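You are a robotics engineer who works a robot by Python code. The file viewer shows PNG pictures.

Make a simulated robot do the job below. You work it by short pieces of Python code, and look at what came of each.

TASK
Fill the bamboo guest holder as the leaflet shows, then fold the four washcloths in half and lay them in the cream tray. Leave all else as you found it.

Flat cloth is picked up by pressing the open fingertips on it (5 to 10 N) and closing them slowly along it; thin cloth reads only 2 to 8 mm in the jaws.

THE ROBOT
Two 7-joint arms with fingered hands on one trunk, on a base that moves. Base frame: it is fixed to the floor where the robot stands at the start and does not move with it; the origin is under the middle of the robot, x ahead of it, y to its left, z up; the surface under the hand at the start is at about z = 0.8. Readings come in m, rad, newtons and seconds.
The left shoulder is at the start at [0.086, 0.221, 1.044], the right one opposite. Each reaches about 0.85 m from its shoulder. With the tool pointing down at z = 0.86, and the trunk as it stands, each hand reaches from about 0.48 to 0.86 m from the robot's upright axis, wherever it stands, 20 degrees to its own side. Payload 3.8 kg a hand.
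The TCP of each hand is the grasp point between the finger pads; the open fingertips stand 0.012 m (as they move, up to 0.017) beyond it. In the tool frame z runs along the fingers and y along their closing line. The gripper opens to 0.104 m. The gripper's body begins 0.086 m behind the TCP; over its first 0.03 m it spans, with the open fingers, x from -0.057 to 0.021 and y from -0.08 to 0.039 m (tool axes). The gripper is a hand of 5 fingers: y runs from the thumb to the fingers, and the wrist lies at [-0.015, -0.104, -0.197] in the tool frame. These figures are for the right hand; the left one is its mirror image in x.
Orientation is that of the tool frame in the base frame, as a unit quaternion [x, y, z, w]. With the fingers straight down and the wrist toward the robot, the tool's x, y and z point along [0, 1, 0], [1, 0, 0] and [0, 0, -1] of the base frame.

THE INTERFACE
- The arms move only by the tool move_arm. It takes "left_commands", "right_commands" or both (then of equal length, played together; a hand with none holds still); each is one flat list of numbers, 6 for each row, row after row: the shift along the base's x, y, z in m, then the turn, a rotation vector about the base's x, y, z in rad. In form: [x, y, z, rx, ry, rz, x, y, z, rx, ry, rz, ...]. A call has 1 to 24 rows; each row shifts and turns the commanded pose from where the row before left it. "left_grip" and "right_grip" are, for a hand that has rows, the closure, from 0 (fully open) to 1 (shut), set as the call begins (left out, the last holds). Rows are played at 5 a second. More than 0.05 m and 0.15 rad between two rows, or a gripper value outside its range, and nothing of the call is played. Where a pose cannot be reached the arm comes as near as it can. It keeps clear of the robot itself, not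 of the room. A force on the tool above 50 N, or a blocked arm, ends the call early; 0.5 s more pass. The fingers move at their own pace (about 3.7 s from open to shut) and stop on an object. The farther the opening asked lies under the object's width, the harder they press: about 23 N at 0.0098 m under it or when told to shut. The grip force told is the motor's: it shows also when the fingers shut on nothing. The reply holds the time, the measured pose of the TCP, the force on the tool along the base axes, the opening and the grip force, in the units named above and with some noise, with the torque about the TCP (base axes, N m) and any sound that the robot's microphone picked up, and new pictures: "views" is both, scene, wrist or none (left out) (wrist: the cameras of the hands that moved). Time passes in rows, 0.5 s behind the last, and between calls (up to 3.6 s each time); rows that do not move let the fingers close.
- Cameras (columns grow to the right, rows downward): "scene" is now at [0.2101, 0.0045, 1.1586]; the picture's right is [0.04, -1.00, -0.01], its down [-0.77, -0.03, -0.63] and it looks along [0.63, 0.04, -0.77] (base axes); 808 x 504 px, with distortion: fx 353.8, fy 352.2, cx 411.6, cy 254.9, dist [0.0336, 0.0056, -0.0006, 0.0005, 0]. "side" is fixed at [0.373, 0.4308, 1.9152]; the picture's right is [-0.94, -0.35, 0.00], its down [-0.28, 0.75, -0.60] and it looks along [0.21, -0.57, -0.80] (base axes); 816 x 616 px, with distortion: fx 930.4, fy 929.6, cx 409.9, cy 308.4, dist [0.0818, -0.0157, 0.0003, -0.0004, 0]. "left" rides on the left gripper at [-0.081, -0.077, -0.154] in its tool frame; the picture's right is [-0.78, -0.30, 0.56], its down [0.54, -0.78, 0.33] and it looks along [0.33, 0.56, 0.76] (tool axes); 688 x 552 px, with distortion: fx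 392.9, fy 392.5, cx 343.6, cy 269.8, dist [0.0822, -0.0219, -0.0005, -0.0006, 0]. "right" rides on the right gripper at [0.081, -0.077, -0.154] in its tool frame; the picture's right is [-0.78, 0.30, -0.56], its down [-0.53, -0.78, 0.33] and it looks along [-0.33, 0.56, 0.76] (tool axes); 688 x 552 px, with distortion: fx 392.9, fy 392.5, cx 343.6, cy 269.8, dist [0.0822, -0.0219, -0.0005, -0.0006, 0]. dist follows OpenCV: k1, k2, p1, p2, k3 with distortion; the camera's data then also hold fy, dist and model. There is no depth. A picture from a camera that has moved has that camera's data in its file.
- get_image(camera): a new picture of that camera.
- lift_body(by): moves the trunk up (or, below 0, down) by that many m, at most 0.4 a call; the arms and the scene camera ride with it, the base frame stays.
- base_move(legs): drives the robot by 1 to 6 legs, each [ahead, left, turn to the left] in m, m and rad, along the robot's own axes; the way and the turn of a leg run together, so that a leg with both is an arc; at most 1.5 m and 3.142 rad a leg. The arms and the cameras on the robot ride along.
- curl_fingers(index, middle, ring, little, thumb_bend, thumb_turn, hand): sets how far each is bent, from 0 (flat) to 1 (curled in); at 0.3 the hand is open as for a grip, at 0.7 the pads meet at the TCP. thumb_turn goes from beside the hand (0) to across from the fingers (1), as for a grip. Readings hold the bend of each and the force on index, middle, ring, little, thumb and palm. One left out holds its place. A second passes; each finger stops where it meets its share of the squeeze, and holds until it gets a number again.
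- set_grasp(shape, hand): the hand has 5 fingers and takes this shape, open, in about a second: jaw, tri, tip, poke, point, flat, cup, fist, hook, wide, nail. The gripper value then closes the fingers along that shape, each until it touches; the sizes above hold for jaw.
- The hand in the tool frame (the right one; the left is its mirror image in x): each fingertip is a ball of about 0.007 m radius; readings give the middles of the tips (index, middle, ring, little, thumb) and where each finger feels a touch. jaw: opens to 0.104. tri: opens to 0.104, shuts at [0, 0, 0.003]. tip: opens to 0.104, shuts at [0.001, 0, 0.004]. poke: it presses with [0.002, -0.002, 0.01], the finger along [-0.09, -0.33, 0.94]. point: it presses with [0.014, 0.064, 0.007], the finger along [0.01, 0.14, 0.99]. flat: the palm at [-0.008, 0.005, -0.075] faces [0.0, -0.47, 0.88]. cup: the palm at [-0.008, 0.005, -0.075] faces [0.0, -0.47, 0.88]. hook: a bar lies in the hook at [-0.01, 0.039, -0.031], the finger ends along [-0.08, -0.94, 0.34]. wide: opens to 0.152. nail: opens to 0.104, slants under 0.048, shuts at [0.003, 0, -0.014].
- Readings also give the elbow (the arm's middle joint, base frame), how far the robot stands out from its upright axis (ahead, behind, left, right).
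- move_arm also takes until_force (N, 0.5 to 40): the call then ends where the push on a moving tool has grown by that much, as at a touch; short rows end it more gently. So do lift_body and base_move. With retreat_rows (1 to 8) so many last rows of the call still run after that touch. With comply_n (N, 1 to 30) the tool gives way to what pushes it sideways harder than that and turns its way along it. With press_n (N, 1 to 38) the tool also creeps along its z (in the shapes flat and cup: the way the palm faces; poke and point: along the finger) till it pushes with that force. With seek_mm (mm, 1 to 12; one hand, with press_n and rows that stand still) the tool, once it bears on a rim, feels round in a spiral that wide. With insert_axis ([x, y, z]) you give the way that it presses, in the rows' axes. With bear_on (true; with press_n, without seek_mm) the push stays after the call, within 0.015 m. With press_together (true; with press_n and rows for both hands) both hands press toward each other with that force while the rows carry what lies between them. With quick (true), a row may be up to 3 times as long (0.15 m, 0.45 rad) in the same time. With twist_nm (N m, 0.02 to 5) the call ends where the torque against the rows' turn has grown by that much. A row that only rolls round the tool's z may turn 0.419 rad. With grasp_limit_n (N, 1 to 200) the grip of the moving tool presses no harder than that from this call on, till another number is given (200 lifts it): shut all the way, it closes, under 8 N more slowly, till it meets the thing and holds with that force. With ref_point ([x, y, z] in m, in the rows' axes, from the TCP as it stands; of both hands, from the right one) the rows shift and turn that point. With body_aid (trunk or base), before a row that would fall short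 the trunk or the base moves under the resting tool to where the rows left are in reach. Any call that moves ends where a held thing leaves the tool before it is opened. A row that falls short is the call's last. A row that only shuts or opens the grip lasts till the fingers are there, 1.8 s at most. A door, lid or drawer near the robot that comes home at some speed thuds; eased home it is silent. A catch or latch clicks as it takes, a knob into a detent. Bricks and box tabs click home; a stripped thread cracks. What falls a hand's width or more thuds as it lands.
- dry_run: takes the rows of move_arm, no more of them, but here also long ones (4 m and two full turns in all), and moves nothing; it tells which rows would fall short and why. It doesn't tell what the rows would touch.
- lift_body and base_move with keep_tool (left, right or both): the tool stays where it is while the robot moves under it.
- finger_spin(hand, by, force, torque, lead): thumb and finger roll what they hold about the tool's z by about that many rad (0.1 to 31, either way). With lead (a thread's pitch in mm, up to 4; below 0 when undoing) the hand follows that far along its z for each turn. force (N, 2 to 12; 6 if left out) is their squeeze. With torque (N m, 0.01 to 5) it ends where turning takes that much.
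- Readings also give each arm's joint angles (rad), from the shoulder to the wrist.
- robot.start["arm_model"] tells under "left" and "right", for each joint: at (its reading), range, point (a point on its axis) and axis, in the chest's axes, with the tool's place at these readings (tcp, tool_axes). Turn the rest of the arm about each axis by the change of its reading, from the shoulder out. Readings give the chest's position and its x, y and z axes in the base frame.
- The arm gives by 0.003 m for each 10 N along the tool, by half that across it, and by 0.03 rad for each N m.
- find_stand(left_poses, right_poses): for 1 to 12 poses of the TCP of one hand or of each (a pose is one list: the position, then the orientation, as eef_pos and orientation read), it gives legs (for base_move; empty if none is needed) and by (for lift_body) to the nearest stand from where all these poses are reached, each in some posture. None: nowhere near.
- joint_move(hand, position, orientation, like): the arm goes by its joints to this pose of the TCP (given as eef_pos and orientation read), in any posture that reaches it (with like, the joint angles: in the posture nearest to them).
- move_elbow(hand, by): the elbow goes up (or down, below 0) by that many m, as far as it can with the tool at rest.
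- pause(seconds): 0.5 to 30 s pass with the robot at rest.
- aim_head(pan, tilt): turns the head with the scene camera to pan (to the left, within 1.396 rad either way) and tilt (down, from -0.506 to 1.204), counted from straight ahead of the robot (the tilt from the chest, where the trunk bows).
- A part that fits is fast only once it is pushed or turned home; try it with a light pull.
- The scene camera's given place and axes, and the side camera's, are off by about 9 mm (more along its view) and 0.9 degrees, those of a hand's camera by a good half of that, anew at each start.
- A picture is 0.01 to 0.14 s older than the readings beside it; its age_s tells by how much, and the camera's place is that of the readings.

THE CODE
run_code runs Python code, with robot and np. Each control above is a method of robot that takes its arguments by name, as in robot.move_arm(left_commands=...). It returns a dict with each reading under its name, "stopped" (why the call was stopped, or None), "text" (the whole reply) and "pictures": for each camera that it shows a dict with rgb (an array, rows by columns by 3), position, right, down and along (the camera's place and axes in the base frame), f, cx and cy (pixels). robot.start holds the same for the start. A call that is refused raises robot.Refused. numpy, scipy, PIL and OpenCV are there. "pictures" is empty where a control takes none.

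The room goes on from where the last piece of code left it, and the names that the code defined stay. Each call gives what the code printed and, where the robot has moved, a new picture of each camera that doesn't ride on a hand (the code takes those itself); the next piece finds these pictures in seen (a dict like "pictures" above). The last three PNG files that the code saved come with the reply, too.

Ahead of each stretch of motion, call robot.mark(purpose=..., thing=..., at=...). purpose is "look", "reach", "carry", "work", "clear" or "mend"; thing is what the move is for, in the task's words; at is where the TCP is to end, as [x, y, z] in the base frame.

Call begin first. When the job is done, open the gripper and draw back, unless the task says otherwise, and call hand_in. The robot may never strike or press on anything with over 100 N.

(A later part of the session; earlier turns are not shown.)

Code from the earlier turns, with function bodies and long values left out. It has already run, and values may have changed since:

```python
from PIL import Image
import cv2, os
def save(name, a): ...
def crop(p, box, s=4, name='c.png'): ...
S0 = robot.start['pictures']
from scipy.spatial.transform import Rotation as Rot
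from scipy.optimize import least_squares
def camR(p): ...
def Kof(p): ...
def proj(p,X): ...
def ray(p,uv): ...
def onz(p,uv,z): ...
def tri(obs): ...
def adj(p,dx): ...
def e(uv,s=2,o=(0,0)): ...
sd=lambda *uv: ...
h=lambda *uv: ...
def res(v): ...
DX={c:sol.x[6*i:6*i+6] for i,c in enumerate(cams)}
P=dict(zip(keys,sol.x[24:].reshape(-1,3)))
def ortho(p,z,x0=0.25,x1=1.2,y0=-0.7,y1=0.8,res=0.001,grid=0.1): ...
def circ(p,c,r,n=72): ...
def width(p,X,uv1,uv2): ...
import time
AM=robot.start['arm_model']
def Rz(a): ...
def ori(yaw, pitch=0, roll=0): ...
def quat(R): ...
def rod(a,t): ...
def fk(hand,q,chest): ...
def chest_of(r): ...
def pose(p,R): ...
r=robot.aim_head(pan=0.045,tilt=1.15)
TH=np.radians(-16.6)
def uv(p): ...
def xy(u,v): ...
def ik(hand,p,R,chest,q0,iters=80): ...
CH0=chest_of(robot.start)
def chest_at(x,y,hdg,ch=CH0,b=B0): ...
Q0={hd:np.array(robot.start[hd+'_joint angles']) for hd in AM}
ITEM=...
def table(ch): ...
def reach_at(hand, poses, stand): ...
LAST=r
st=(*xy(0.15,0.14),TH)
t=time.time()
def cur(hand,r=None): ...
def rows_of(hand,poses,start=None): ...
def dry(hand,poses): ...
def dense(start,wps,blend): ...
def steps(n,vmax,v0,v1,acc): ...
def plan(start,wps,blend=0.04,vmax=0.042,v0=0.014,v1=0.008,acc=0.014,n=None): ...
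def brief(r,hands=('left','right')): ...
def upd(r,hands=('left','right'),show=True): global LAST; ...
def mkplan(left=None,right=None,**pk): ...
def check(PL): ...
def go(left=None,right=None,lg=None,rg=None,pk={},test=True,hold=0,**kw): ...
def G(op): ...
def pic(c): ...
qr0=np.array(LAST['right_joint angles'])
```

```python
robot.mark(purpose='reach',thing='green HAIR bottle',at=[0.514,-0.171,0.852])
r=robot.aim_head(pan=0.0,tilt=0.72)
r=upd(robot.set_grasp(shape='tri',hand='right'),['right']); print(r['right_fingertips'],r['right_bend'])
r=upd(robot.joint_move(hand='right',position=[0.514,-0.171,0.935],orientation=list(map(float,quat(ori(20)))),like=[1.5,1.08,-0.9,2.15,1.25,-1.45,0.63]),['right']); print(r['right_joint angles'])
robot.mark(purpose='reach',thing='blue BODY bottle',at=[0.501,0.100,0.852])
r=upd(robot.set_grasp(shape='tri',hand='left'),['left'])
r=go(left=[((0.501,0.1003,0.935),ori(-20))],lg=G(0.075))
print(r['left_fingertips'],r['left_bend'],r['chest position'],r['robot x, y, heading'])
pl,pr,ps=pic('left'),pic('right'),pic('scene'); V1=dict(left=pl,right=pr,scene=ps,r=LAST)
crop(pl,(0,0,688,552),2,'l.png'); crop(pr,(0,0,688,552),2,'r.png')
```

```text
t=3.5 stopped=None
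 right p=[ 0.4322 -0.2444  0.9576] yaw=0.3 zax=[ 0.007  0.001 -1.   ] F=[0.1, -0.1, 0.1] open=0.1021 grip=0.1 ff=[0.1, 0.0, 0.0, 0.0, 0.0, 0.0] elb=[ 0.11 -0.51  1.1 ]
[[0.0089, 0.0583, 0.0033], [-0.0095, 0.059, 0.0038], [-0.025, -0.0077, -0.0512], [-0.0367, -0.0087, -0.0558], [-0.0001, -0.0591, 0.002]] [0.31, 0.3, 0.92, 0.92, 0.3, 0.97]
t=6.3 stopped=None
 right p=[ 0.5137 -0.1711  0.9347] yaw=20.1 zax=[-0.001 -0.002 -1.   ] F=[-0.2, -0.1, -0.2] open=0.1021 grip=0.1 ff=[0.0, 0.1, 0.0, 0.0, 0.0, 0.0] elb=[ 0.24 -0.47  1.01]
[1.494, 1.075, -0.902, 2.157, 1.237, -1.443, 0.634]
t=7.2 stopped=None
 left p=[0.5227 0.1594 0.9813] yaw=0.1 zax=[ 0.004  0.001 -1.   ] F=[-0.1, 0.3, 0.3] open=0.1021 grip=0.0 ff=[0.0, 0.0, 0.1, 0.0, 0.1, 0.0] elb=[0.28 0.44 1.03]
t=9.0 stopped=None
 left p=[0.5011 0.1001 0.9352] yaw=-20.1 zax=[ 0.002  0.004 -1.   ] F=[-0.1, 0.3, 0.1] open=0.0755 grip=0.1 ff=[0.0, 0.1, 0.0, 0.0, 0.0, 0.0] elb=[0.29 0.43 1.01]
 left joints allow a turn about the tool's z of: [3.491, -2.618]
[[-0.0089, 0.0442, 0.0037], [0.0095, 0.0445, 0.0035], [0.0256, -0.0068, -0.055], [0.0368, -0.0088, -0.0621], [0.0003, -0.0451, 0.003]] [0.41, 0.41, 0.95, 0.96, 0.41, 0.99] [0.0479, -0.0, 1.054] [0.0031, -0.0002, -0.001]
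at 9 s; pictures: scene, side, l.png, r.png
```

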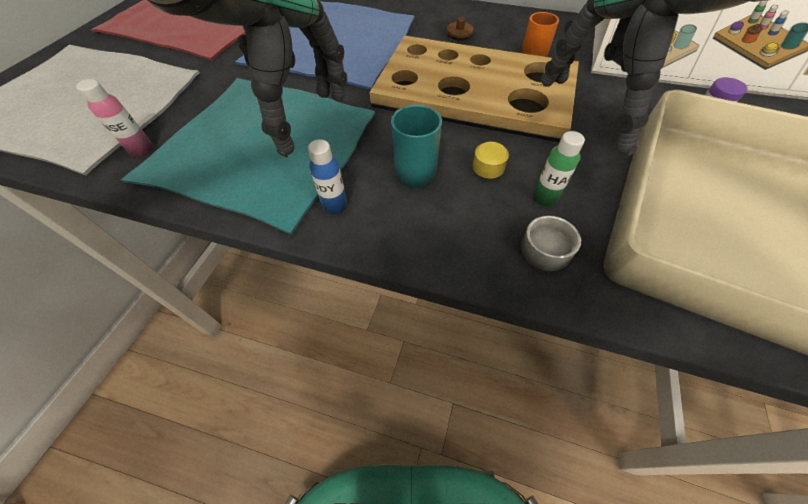

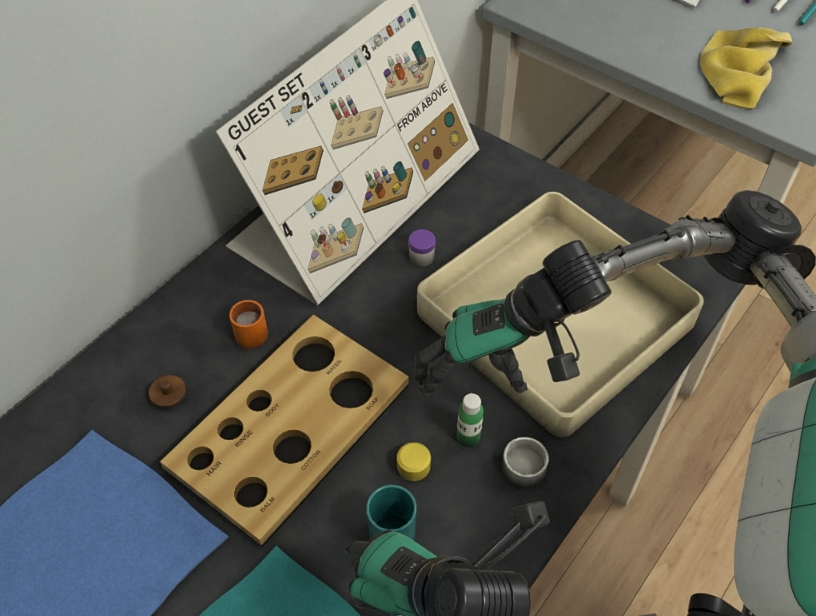

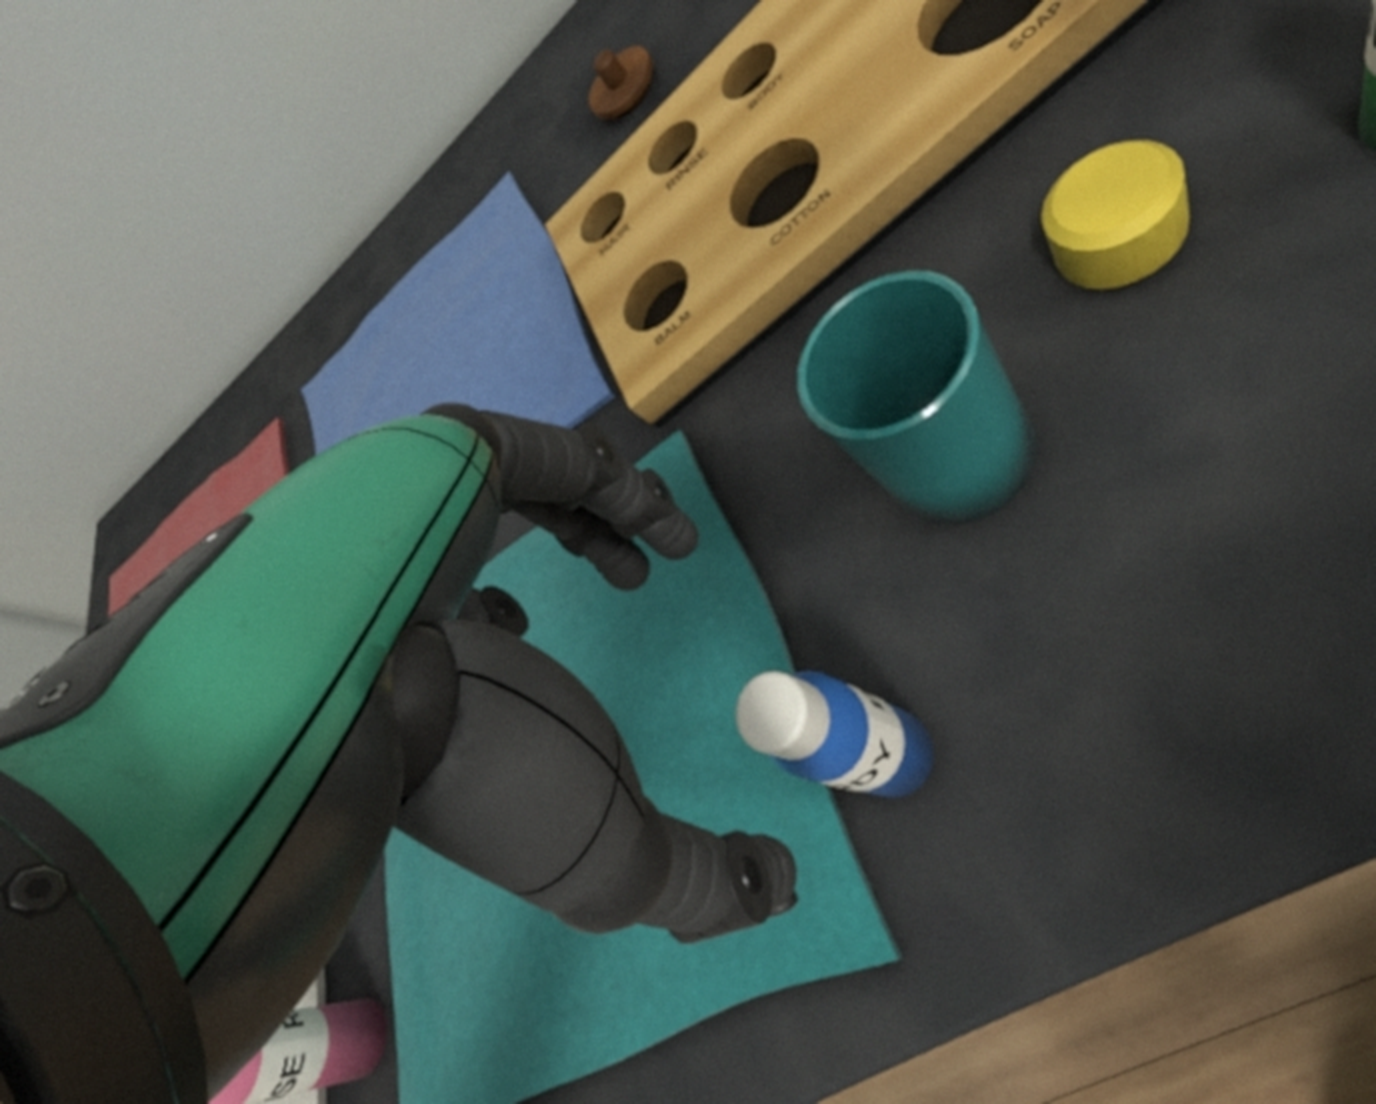

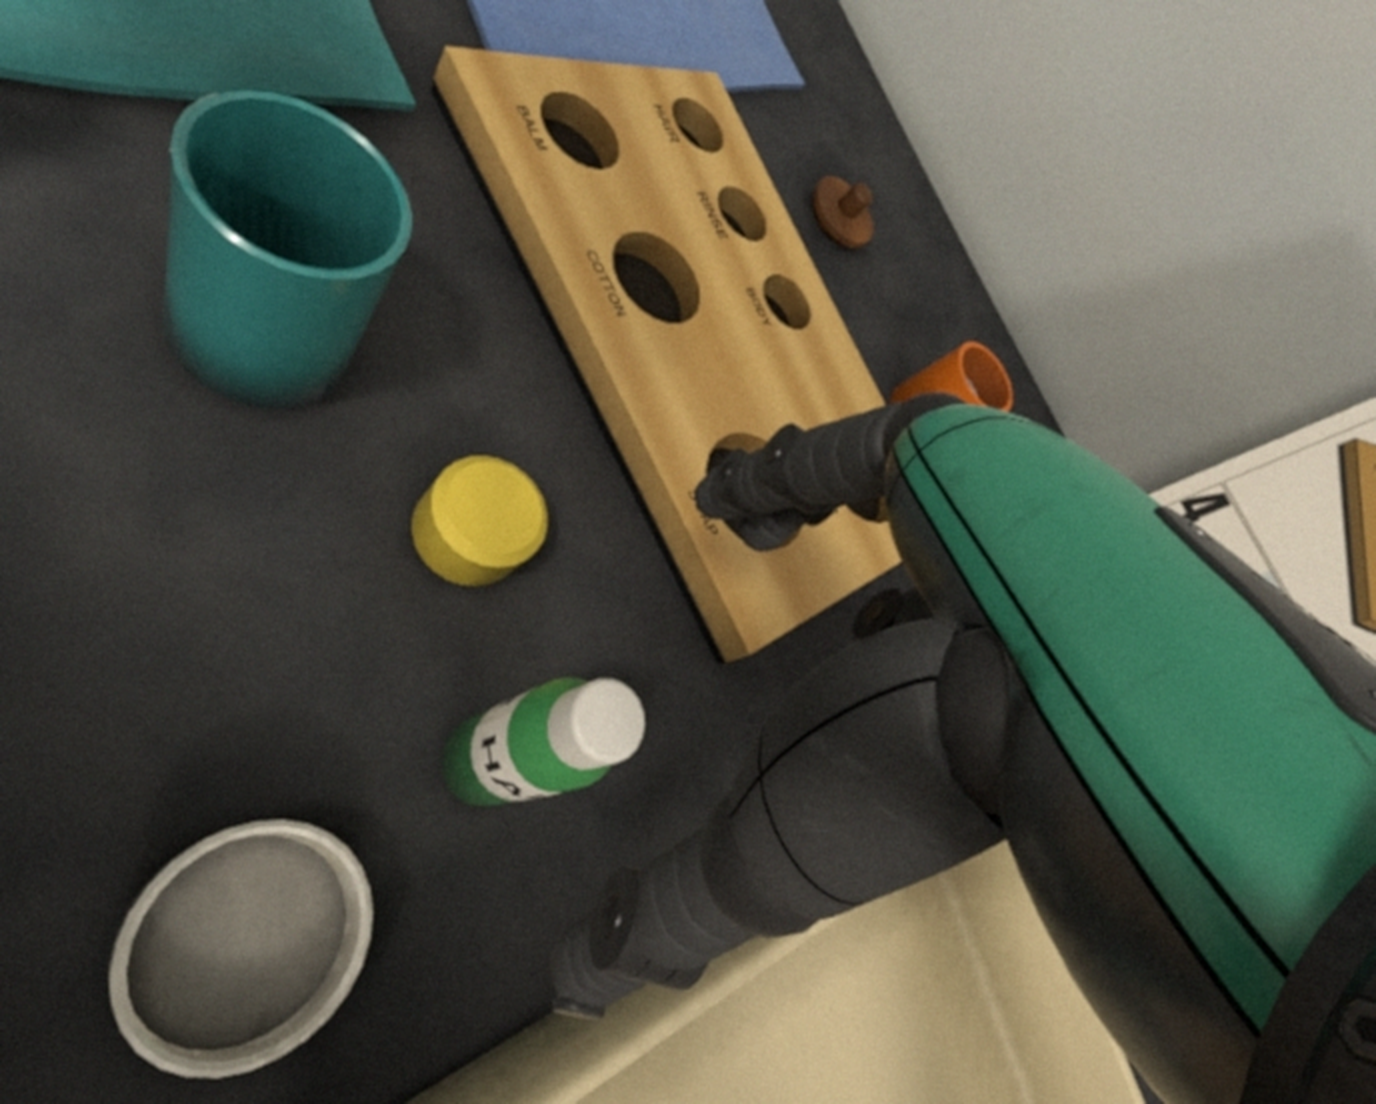

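```python
from scipy.ndimage import map_coordinates, gaussian_filter1d
def find_edges(p,uvp,nrm,win,pol=0,thr=3.0):
    im=p['rgb'].astype('f4'); s=np.arange(-win-2,win+2.01,0.25); tg=np.c_[-nrm[:,1],nrm[:,0]]
    prof=0
    for k in (-1,0,1):
        Q=uvp[:,None,:]+s[None,:,None]*nrm[:,None,:]+k*tg[:,None,:]
        prof=prof+cv2.remap(im,Q[...,0].astype('f4'),Q[...,1].astype('f4'),cv2.INTER_CUBIC)/3
    g=gaussian_filter1d(prof,2.5,axis=1,order=1)*4
    m=np.linalg.norm(g,axis=2)/np.sqrt(3)
    if pol: m=m*(np.sign(g.sum(2))==pol)
    mw=m*np.exp(-0.5*(s/(win*0.9))**2); mw[:,np.abs(s)>win]=0
    loc=np.zeros_like(m,bool); loc[:,1:-1]=(m[:,1:-1]>=m[:,:-2])&(m[:,1:-1]>=m[:,2:]); mw=mw*loc
    i=np.clip(mw.argmax(1),1,len(s)-2); a=np.arange(len(i)); y0,y1,y2=m[a,i-1],m[a,i],m[a,i+1]
    off=s[i]+0.25*np.clip(0.5*(y0-y2)/np.minimum(y0-2*y1+y2,-1e-6),-1,1)
    H,W=im.shape[:2]
    ok=(mw[a,i]>0)&(y1>thr)&(uvp[:,0]>4)&(uvp[:,0]<W-5)&(uvp[:,1]>4)&(uvp[:,1]<H-5)
    E=uvp+off[:,None]*nrm
    if 'mask' in p:
        ii=np.clip(E.round().astype(int),0,[W-1,H-1]); ok&=~p['mask'][ii[:,1],ii[:,0]]
    return E,ok
def basis(ax):
    ax=np.array(ax,float); ax/=np.linalg.norm(ax); a=np.cross([0,1.,0],ax); a/=np.linalg.norm(a); return a,np.cross(ax,a),ax
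def arc(cam,c,r,t0=0,t1=360,n=48,ax=(0,0,1)):
    # angle 0 faces the camera
    a,b,ax=basis(ax); d=cam['position']-np.array(c); th=np.arctan2(d@b,d@a)+np.radians(np.linspace(t0,t1,n,endpoint=(t1-t0)<360))
    o=np.cos(th)[:,None]*a+np.sin(th)[:,None]*b
    return np.array(c)+r*o, o, np.cross(ax,o)
def sil(cam,c,r,h0,h1,n=12,ax=(0,0,1),r1=None):
    a,b,ax=basis(ax); d=cam['position']-np.array(c); th=np.arctan2(d@b,d@a); al=np.arccos(r/np.hypot(d@a,d@b))
    X=[];O=[];hs=np.linspace(h0,h1,n)[:,None]; rr=np.linspace(r,r1 or r,n)[:,None]
    for sg in (-1,1):
        o=np.cos(th+sg*al)*a+np.sin(th+sg*al)*b; X.append(np.array(c)+rr*o+hs*ax); O.append(np.tile(o,(n,1)))
    return np.vstack(X),np.vstack(O),np.tile(ax,(2*n,1))
def seg(A,B,out,n=16):
    A=np.array(A);B=np.array(B); t=np.linspace(0.06,0.94,n)[:,None]; d=(B-A)/np.linalg.norm(B-A)
    return A+t*(B-A),np.tile(out,(n,1)),np.tile(d,(n,1))
def normals(cam,X,O,T):
    u=proj(cam,X); t=proj(cam,X+1e-4*T)-u; t/=np.linalg.norm(t,axis=1)[:,None]+1e-12
    n=np.c_[-t[:,1],t[:,0]]; o=proj(cam,X+1e-4*O)-u
    return u,n*np.sign((n*o).sum(1))[:,None]
def efit(model,x0,prior,wins=(6,4,2.5,1.5),fs=0.4):
    # model(x)-> list of (cam,(X,O,T),pol); prior(x)-> residuals
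    x=np.array(x0,float)
    for w in wins:
        obs=[]
        for cam,F,pol in model(x):
            u,n=normals(cam,*F); E,ok=find_edges(cam,u,n,w,pol)
            ok&=((F[0]-cam['position'])@cam['along']>0.03); obs.append((E,n,ok))
        def f(x):
            r=[((proj(cam,F[0])-E)*n).sum(1)[ok] for (cam,F,pol),(E,n,ok) in zip(model(x),obs)]
            r=np.concatenate(r); c=max(fs,w/4)
            return np.r_[np.sign(r)*np.sqrt(np.log1p((r/c)**2))*c/0.8,prior(x)]
        x=least_squares(f,x,x_scale=0.001,diff_step=None,max_nfev=15).x
    r=np.concatenate([((proj(cam,F[0])-E)*n).sum(1)[ok] for (cam,F,pol),(E,n,ok) in zip(model(x),obs)])
    return x,(len(r),round(float(np.median(np.abs(r))),2) if len(r) else None)
def draw(cam,feats,box=None,s=2,name='c.png'):
    a=cam['rgb']; box=box or (0,0,a.shape[1],a.shape[0]); box=[int(b) for b in box]
    im=np.array(Image.fromarray(a).crop(box).resize(((box[2]-box[0])*s,(box[3]-box[1])*s),Image.LANCZOS))
    for F in feats:
        X=F[0] if isinstance(F,tuple) else F
        for u in proj(cam,X):
            q=(u-box[:2]+0.5)*s-0.5
            if np.abs(q).max()<1e4: cv2.circle(im,(int(round(q[0]*16)),int(round(q[1]*16))),20,(255,0,0),-1,cv2.LINE_AA,4)
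    if name: save(name,im)
    return im
HK=['HAIR','RINSE','BODY','WATER','BALM','COTTON','SOAP']
HR=dict(HAIR=.0167,RINSE=.0167,BODY=.0167,WATER=.0297,BALM=.0207,COTTON=.0248,SOAP=.03)
def tooldx(r,hand,dx,inv=False):
    R=cur(hand,r)[1]; R=R.T if inv else R
    return np.r_[R@dx[:3],R@dx[3:]]
MNT={hd:tooldx(robot.start,hd,DX[hd],True) for hd in AM}
def hcam(p,r,hand): return adj(p,tooldx(r,hand,MNT[hand]))
# joint fit: hole rims in 7 views
views=[('side',S0['side'],None),('scene',S0['scene'],None),('scene',V1['scene'],None),('left',S0['left'],robot.start),('left',V1['left'],V1['r']),('right',S0['right'],robot.start),('right',V1['right'],V1['r'])]
for k in HK: print(k,proj(hcam(V1['left'],V1['r'],'left'),P[k])[0]*2+.5,proj(hcam(V1['right'],V1['r'],'right'),P[k])[0]*2+.5)
print(proj(hcam(V1['left'],V1['r'],'left'),P['btop'])*2+.5,proj(hcam(V1['right'],V1['r'],'right'),P['gtop'])*2+.5)
```

```text
HAIR [599.9983 218.2863] [700.6529 128.9875]
RINSE [669.9862 148.3486] [744.7642 217.2987]
BODY [746.4853  71.1406] [789.3217 305.7248]
WATER [919.978 -91.207] [865.2124 475.7925]
BALM [652.3589 296.9292] [582.9692 134.0203]
COTTON [771.5024 184.2294] [658.5716 281.1516]
SOAP [984.7857  -8.1821] [759.117  494.1465]
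[[768.6423 713.6946]] [[609.8391 728.3802]]
at 9 s; pictures: none, as the robot has not moved
```

```python
vis=[HK,HK,HK[:3]+HK[4:],['HAIR','RINSE','BALM','COTTON'],['HAIR','RINSE','BODY','BALM','COTTON','SOAP'],['BODY','WATER','COTTON','SOAP'],['HAIR','RINSE','BODY','BALM','COTTON']]
ivis=[('green','cup','dish','soap'),('green','blue','cup','dish','soap'),('green','blue','cup','dish','soap'),('blue','cup'),('blue','cup','soap'),('green','dish','soap'),('green','cup','dish','soap')]
names=[];x0=[];sg=[];mu=[]
def add(n,v,s,m=None):
    v=np.atleast_1d(np.array(v,float)); names.append((n,len(x0),len(v))); x0.extend(v); sg.extend(np.broadcast_to(s,v.shape)); mu.extend(v if m is None else np.broadcast_to(m,v.shape))
add('side',DX['side'],[.006]*3+[.01]*3,0); add('scene',DX['scene'],[.006]*3+[.01]*3,0)
for hd in AM: add(hd,MNT[hd],[.003]*3+[.006]*3,0)
for i in range(2,7): add('v%d'%i,np.zeros(6),[.002]*3+[.003]*3)
for k in HK: add(k,np.r_[P[k][:2],HR[k]],.02)
add('zh',0.829,.02)
add('green',P['gtop'][:2],.02);add('blue',P['btop'][:2],.02);add('bot',[0.895,0.0116,0.016],.02)
add('cup',np.r_[P['cuptop'],0.0295],.02);add('dish',np.r_[P['dishtop'],0.029],.02);add('soap',np.r_[P['soaptop'][:2],0.022],.02)
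x0,sg,mu=map(np.array,(x0,sg,mu))
def unp(x): return {n:x[i:i+l] for n,i,l in names}
def cams_(d):
    cs=[]
    for i,(c,p,r) in enumerate(views):
        q=adj(p,d[c] if r is None else tooldx(r,c,d[c]))
        cs.append(adj(q,d['v%d'%i]) if i>=2 else q)
    return cs
def model(x):
    d=unp(x); out=[]
    for cam,vs,iv in zip(cams_(d),vis,ivis):
        for k in vs: out.append((cam,arc(cam,np.r_[d[k][:2],d['zh']],d[k][2],n=24),1))
        for k in iv:
            if k in('green','blue'):
                out.append((cam,arc(cam,np.r_[d[k],d['bot'][0]-0.001],d['bot'][1],100,260,n=12),0)); out.append((cam,sil(cam,np.r_[d[k],0],d['bot'][2],0.835,0.855,n=8),-1))
            elif k=='soap': out.append((cam,sil(cam,np.r_[d[k][:2],0],d[k][2],0.811,0.824,n=6),-1))
            else: out.append((cam,arc(cam,d[k][:3],d[k][3],90,270,n=16),-1))
    return out
t=time.time()
xs,q=efit(model,x0,lambda x:(x-mu)/sg,wins=(6,3,1.5)); print(q,time.time()-t)
D=unp(xs)
for n in D: print(n,D[n])
cs=cams_(D); M=model(xs)
for i,nm in ((4,'l.png'),(6,'r.png')):
    draw(cs[i],[F for cam,F,_ in M if cam['rgb'] is cs[i]['rgb']],name=nm)
```

```text
(1393, 0.09) 30.923704862594604
side [-0.0047  0.0015 -0.0006  0.0064  0.0012  0.0035]
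scene [-0.0041  0.0004 -0.0039 -0.0014  0.0059  0.0021]
left [-0.0019 -0.0016 -0.0033  0.0048  0.0002 -0.0019]
right [ 0.0008  0.0033  0.002   0.007  -0.0002  0.0075]
v2 [ 0.      0.0003  0.0005  0.0004 -0.0002  0.0002]
v3 [-0.0002 -0.0006  0.0003 -0.0001  0.0006 -0.0002]
v4 [-0.0006 -0.0001  0.0012  0.0003  0.0005  0.0007]
v5 [ 0.0008  0.0008 -0.0004 -0.0005 -0.0001  0.0004]
v6 [ 0.0008 -0.0003 -0.0005 -0.0002  0.0019 -0.0023]
HAIR [ 0.8269 -0.006   0.0167]
RINSE [ 0.811  -0.0584  0.0168]
BODY [ 0.7951 -0.1109  0.0168]
WATER [ 0.7573 -0.2067  0.0296]
BALM [0.7442 0.0138 0.0207]
COTTON [ 0.7229 -0.063   0.0247]
SOAP [ 0.6847 -0.1711  0.0297]
zh [0.8251]
green [ 0.5141 -0.1718]
blue [0.5005 0.1002]
bot [0.894  0.0113 0.0164]
cup [ 0.5583 -0.0036  0.8833  0.0299]
dish [ 0.4313 -0.1554  0.8277  0.029 ]
soap [ 0.5676 -0.1036  0.0219]
at 9 s; pictures: l.png, r.png
```

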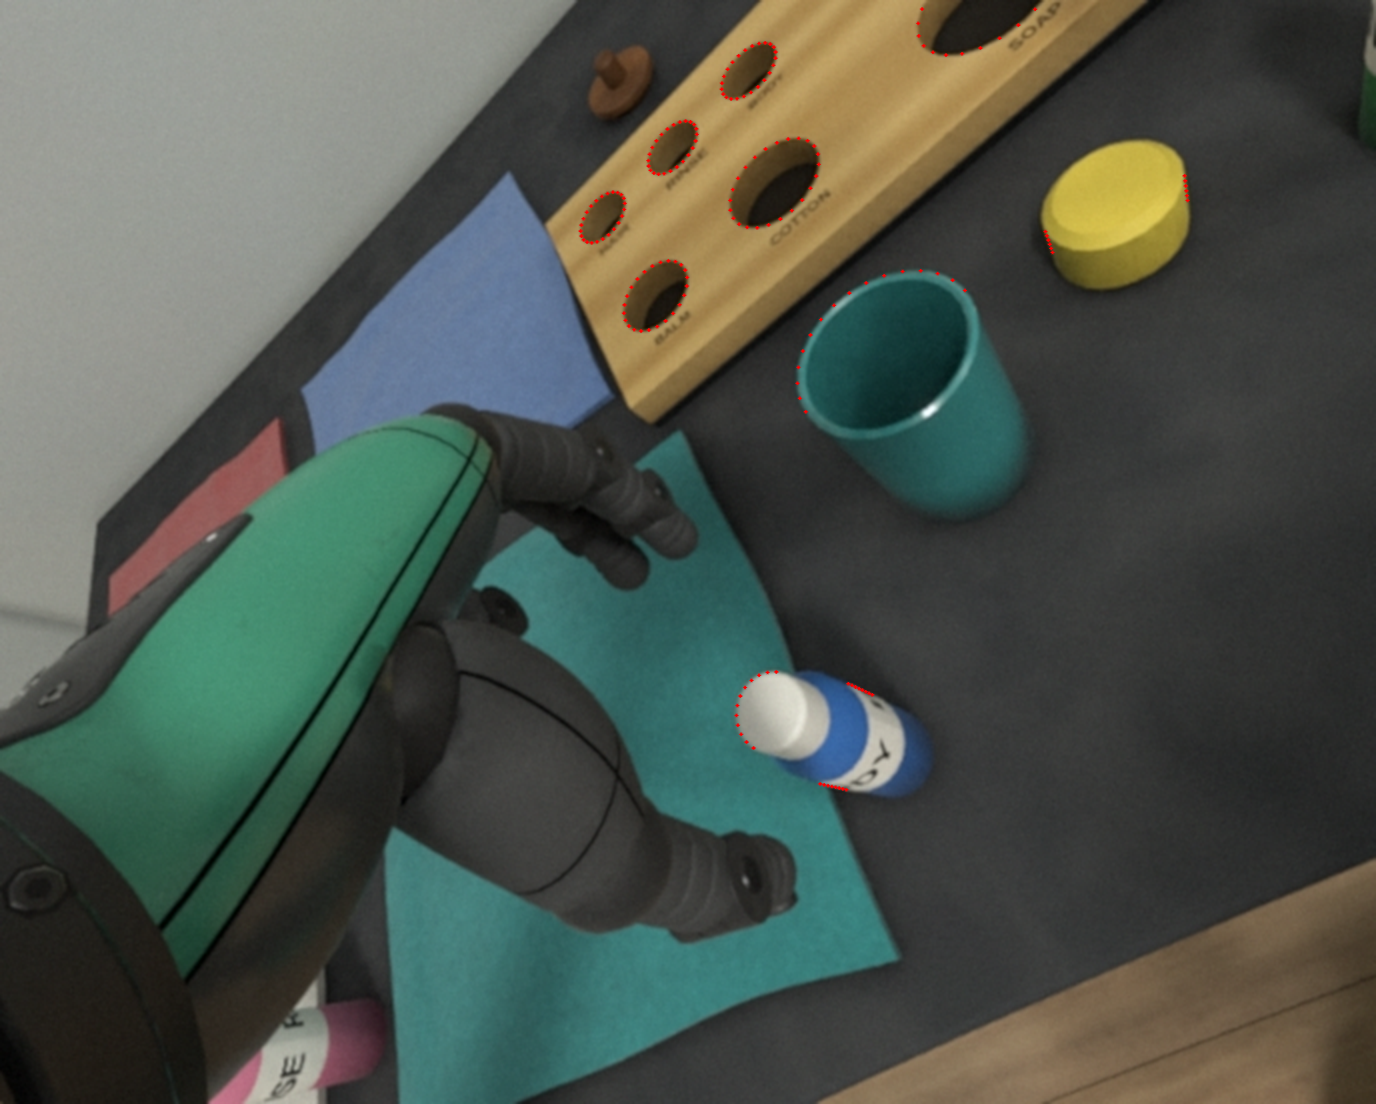

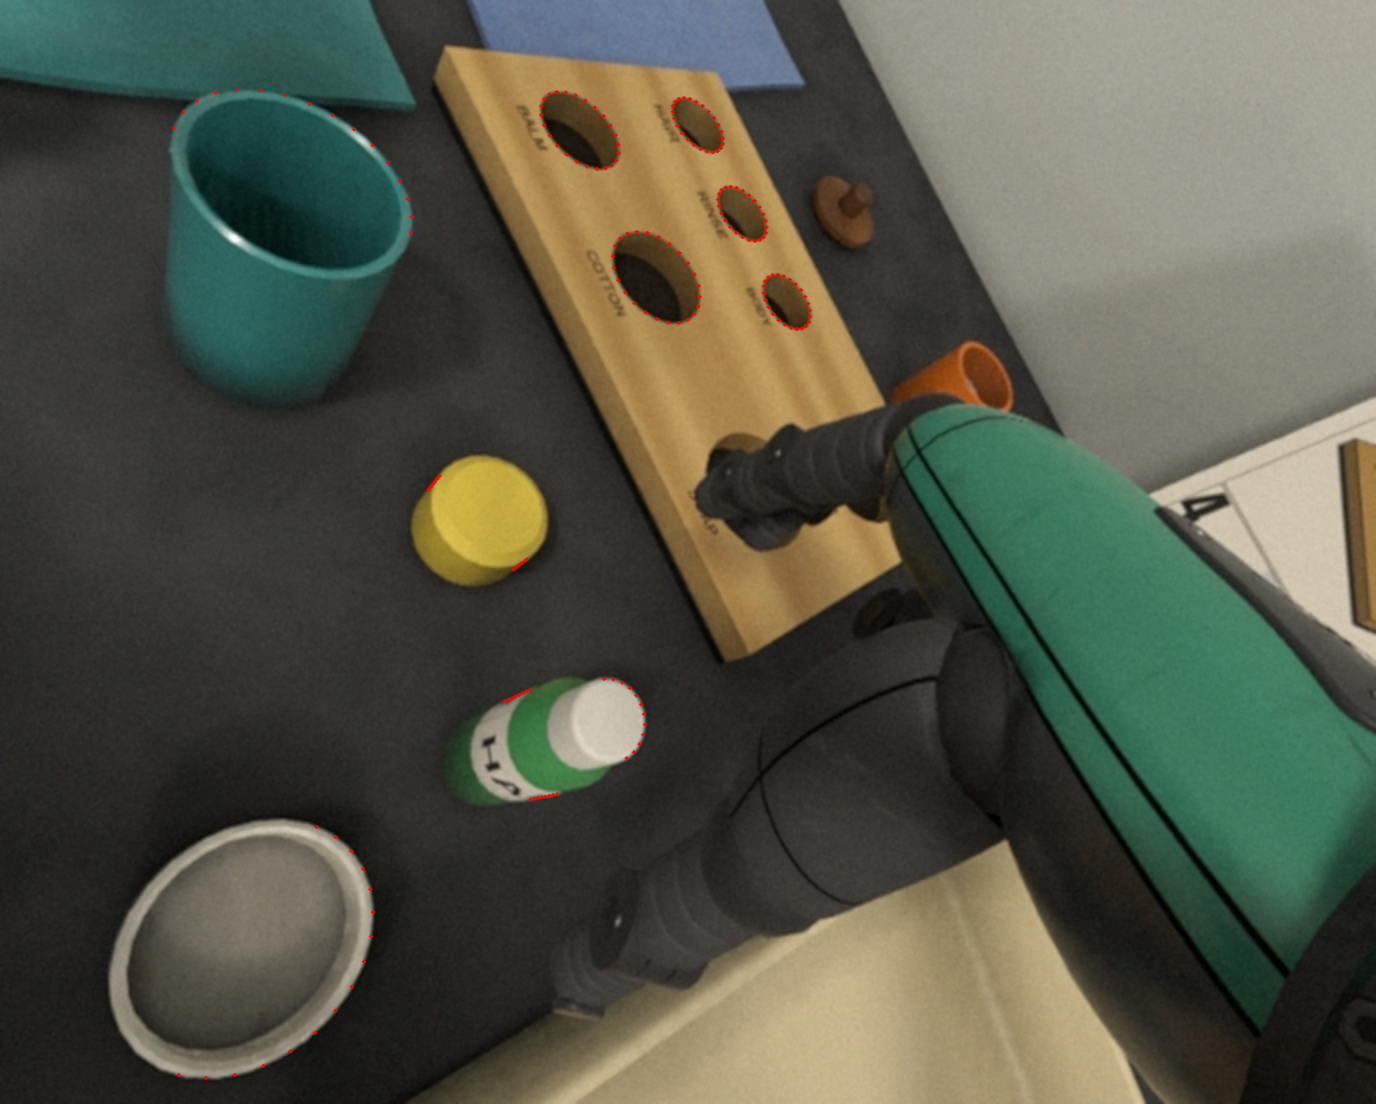

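```python
MNT={hd:D[hd].copy() for hd in AM}; MNT['scene']=D['scene'].copy(); SIDE=cs[0]
HM={k:D[k].copy() for k in HK}; ZH=float(D['zh'][0])
def tips(r,hand):
    p,R=cur(hand,r); return p+np.array(r[hand+'_fingertips'])@R.T
def ball(cam,c,rad,n=24):
    a,b,ax=basis(cam['position']-c); th=np.linspace(0,2*np.pi,n,endpoint=False)
    o=np.cos(th)[:,None]*a+np.sin(th)[:,None]*b; return c+rad*o,o,np.cross(ax,o)
ims=[]
for hd,box in (('left',(260,210,420,480)),('right',(260,210,420,520))):
    cam=hcam(V1[hd],V1['r'],hd); T=tips(V1['r'],hd)
    cam2=dict(cam); cam2['rgb']=np.clip(cam['rgb'].astype('f4')*2,0,255).astype('u1')
    draw(cam2,[ball(cam,T[i],0.007) for i in (0,1,4)],box,4,hd[0]+'.png')
```

```text
at 9 s; pictures: l.png, r.png
```

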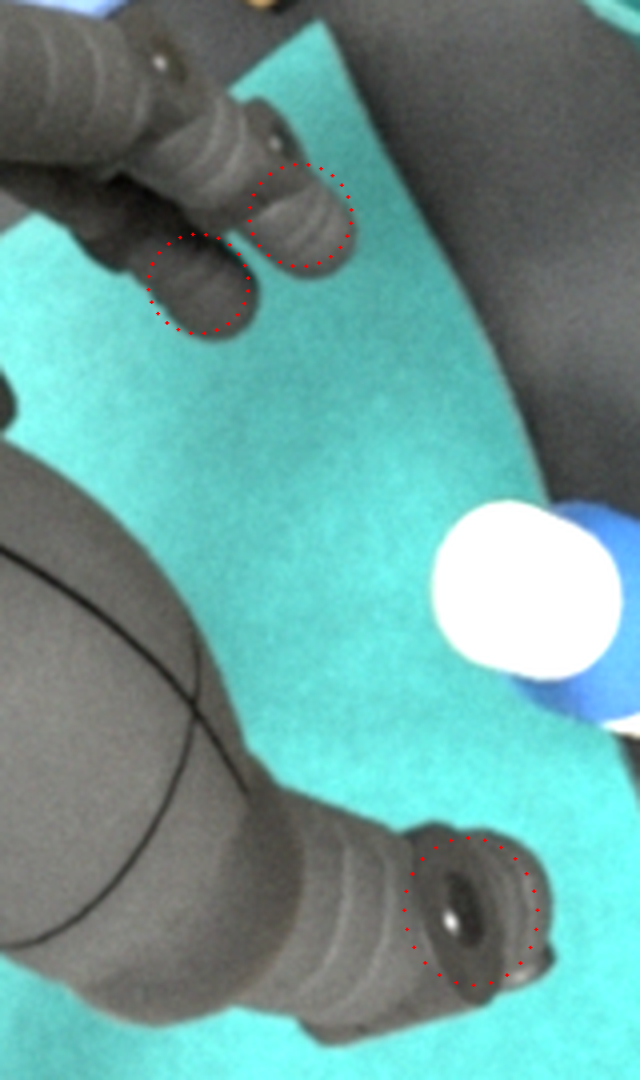

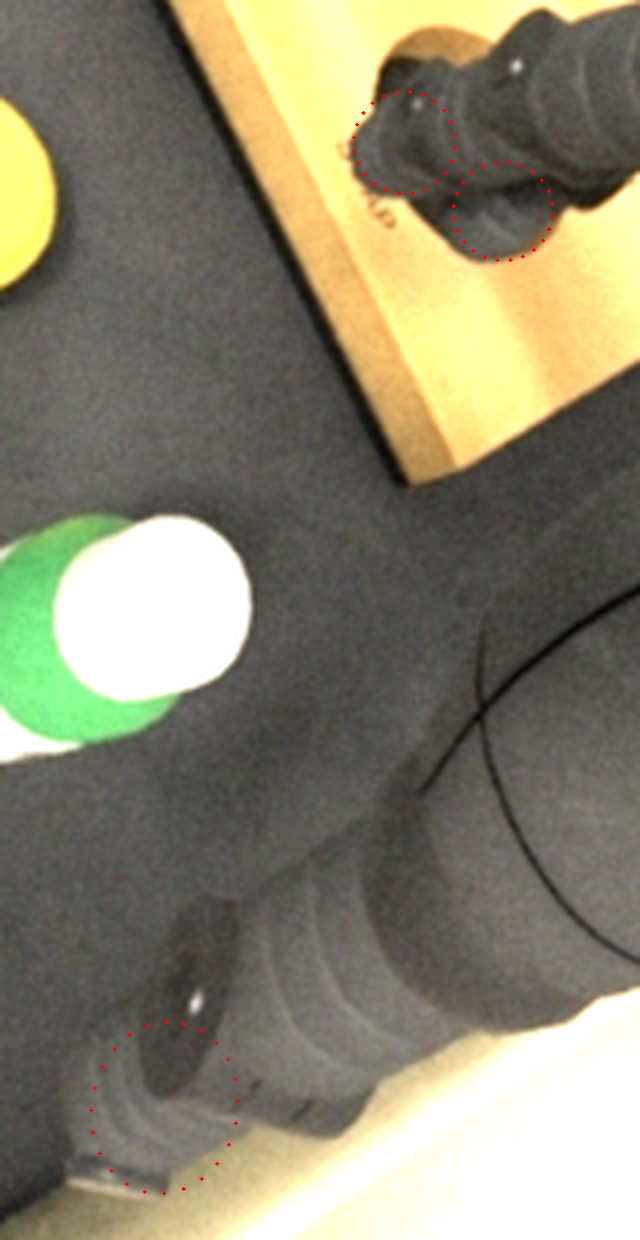

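```python
robot.mark(purpose='reach',thing='green HAIR and blue BODY bottles',at=[0.5135,-0.1716,0.853])
r=go(left=[((0.501,0.1003,0.853),ori(-20))],right=[((0.5136,-0.1716,0.853),ori(20))],lg=G(0.062),rg=G(0.062),pk=dict(vmax=0.018,v0=0.008,v1=0.005,acc=0.006))
if not r['stopped']:
    r=upd(robot.move_arm(left_commands=[0.]*6*7,right_commands=[0.]*6*7,left_grip=1.0,right_grip=1.0,grasp_limit_n=14))
    print(r['left_fingertips'],r['right_fingertips'])
V2=dict(left=pic('left'),right=pic('right'),r=LAST)
crop(V2['left'],(200,200,520,500),3,'l.png'); crop(V2['right'],(170,200,490,500),3,'r.png')
```

```text
t=10.8 stopped=None
 left p=[0.501  0.1006 0.8533] yaw=-20.0 zax=[ 0.001 -0.004 -1.   ] F=[0.0, 0.1, 0.2] open=0.0621 grip=0.0 ff=[0.0, 0.1, 0.0, 0.0, 0.1, 0.1] elb=[0.27 0.44 0.98]
 right p=[ 0.5138 -0.171   0.8527] yaw=20.1 zax=[-0.002  0.001 -1.   ] F=[-0.3, 0.2, -0.1] open=0.0625 grip=0.1 ff=[0.1, 0.0, 0.0, 0.1, 0.1, 0.0] elb=[ 0.22 -0.48  0.98]
 left joints allow a turn about the tool's z of: [3.665, -2.618] | right joints allow a turn about the tool's z of: [2.269, -3.491]
t=14.3 stopped=None
 left p=[0.5011 0.1006 0.8536] yaw=-20.0 zax=[ 0.001 -0.004 -1.   ] F=[0.0, 0.4, 0.3] open=0.0228 grip=14.2 ff=[7.0, 5.1, 0.0, 0.1, 12.1, 0.0] elb=[0.27 0.44 0.98]
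 right p=[ 0.5142 -0.1711  0.8529] yaw=20.1 zax=[-0.002  0.001 -1.   ] F=[-0.1, 0.1, -0.1] open=0.0223 grip=14.4 ff=[6.7, 5.9, 0.0, 0.0, 12.8, 0.0] elb=[ 0.22 -0.48  0.98]
 left joints allow a turn about the tool's z of: [3.665, -2.618] | right joints allow a turn about the tool's z of: [2.269, -3.491]
[[-0.009, 0.0177, 0.0033], [0.009, 0.0158, 0.0022], [0.0251, -0.0048, -0.0651], [0.0365, -0.0053, -0.0711], [0.0003, -0.0219, 0.0034]] [[0.0089, 0.017, 0.0034], [-0.0088, 0.0166, 0.0045], [-0.0249, -0.0035, -0.0658], [-0.0363, -0.0049, -0.0713], [0.0008, -0.0215, 0.0029]]
at 14 s; pictures: scene, side, l.png, r.png
```

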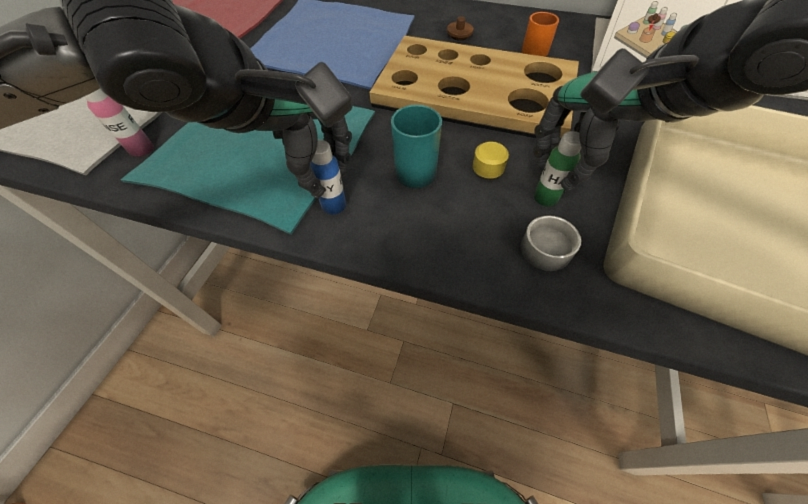

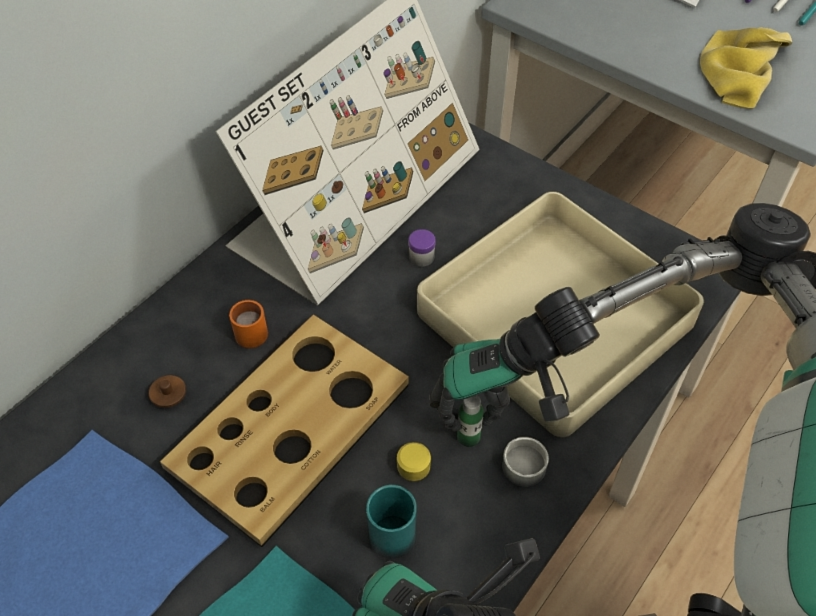

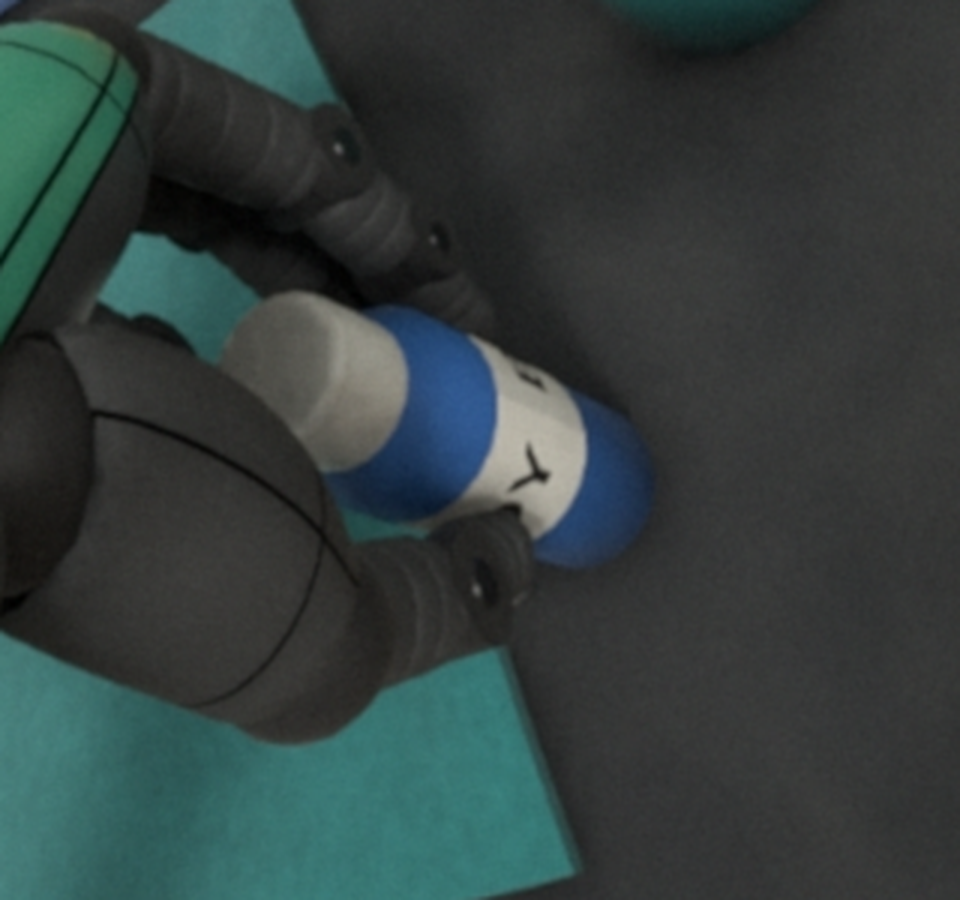

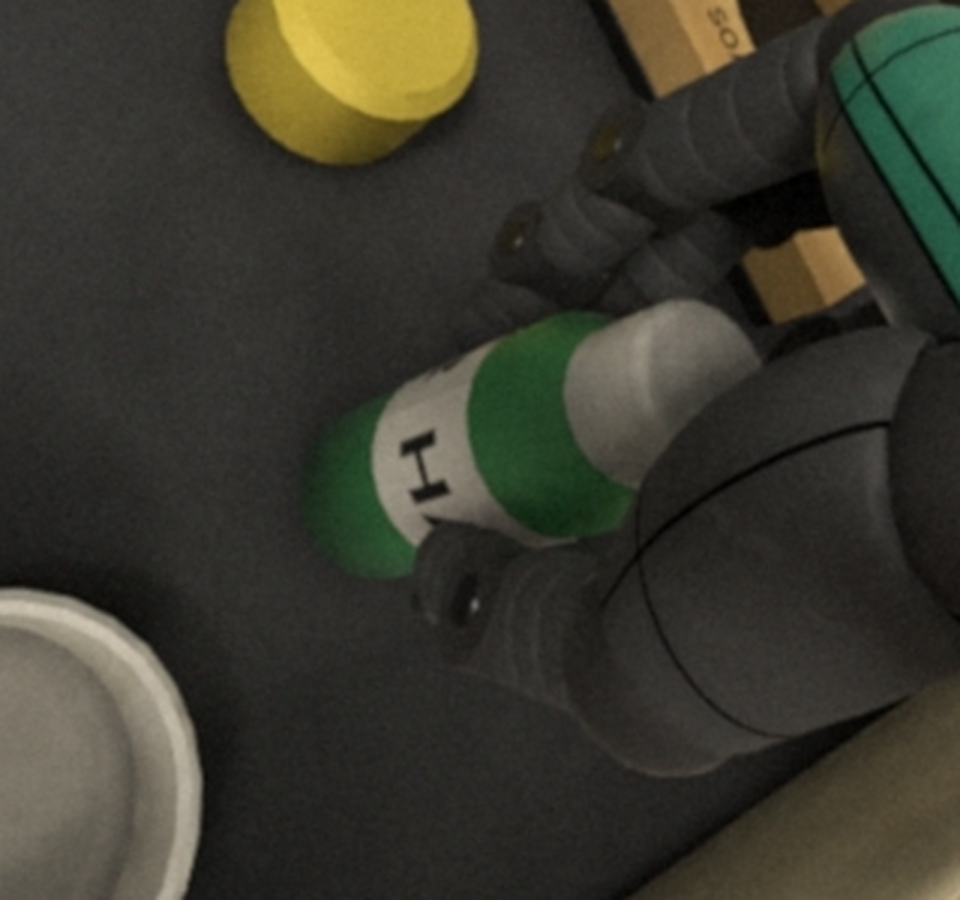

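```python
def leg_to(u,v,hd):
    b=np.array(LAST['robot x, y, heading']); d=np.r_[xy(u,v)-b[:2],0]; th=hd-b[2]
    d=Rz(-b[2]-th/2)@d*(1 if abs(th)<1e-6 else (th/2)/np.sin(th/2)); return [float(d[0]),float(d[1]),float(th)]
robot.mark(purpose='carry',thing='blue BODY and green HAIR bottles',at=[0.795,-0.111,0.853])
r=go(left=[((0.501,0.1006,0.915),ori(-20))],right=[((0.514,-0.171,0.915),ori(20))],pk=dict(vmax=0.025,v0=0.008,v1=0.012,acc=0.008))
lg=leg_to(0.16,0.14,TH); print(lg)
r=upd(robot.base_move(legs=[lg]))
b=r['robot x, y, heading']; print(b,uv(b[:2]),np.degrees(b[2]),r['chest position'],r['stands out'])
V3=dict(left=pic('left'),right=pic('right'),scene=pic('scene'),r=LAST)
crop(V3['left'],(0,0,688,552),2,'l.png'); crop(V3['right'],(0,0,688,552),2,'r.png')
```

```text
t=15.8 stopped=None
 left p=[0.5009 0.0997 0.9149] yaw=-20.0 zax=[-0.004  0.002 -1.   ] F=[-0.1, 0.2, -0.6] open=0.0217 grip=13.7 ff=[7.2, 6.2, 0.1, 0.1, 13.2, 0.1] elb=[0.28 0.43 1.  ]
 right p=[ 0.5143 -0.1716  0.9151] yaw=20.1 zax=[-0.002  0.001 -1.   ] F=[-0.1, 0.1, -0.7] open=0.0222 grip=13.8 ff=[6.7, 5.7, 0.0, 0.0, 12.8, 0.1] elb=[ 0.24 -0.47  1.  ]
 left joints allow a turn about the tool's z of: [3.491, -2.618] | right joints allow a turn about the tool's z of: [2.618, -3.316]
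[0.175990629355867, 0.115676096098364, -0.2887246558310587]
t=18.0 stopped=None
 left p=[0.699  0.0395 0.9151] yaw=-36.9 zax=[-0.003  0.001 -1.   ] F=[0.3, 0.2, -0.6] open=0.0221 grip=13.7 ff=[8.0, 6.0, 0.0, 0.0, 13.7, 0.0] elb=[0.59 0.42 1.  ]
 right p=[ 0.6323 -0.2244  0.9155] yaw=3.2 zax=[-0.     0.003 -1.   ] F=[-0.3, 0.2, -0.6] open=0.0222 grip=13.8 ff=[7.0, 5.7, 0.0, 0.0, 13.0, 0.1] elb=[ 0.28 -0.43  1.  ]
[0.1916, 0.0933, -0.296] [0.157  0.1441] -16.959550735872366 [0.2361, 0.0753, 1.054] [0.57, 0.36, 0.5, 0.54]
at 18 s; pictures: scene, side, l.png, r.png
```

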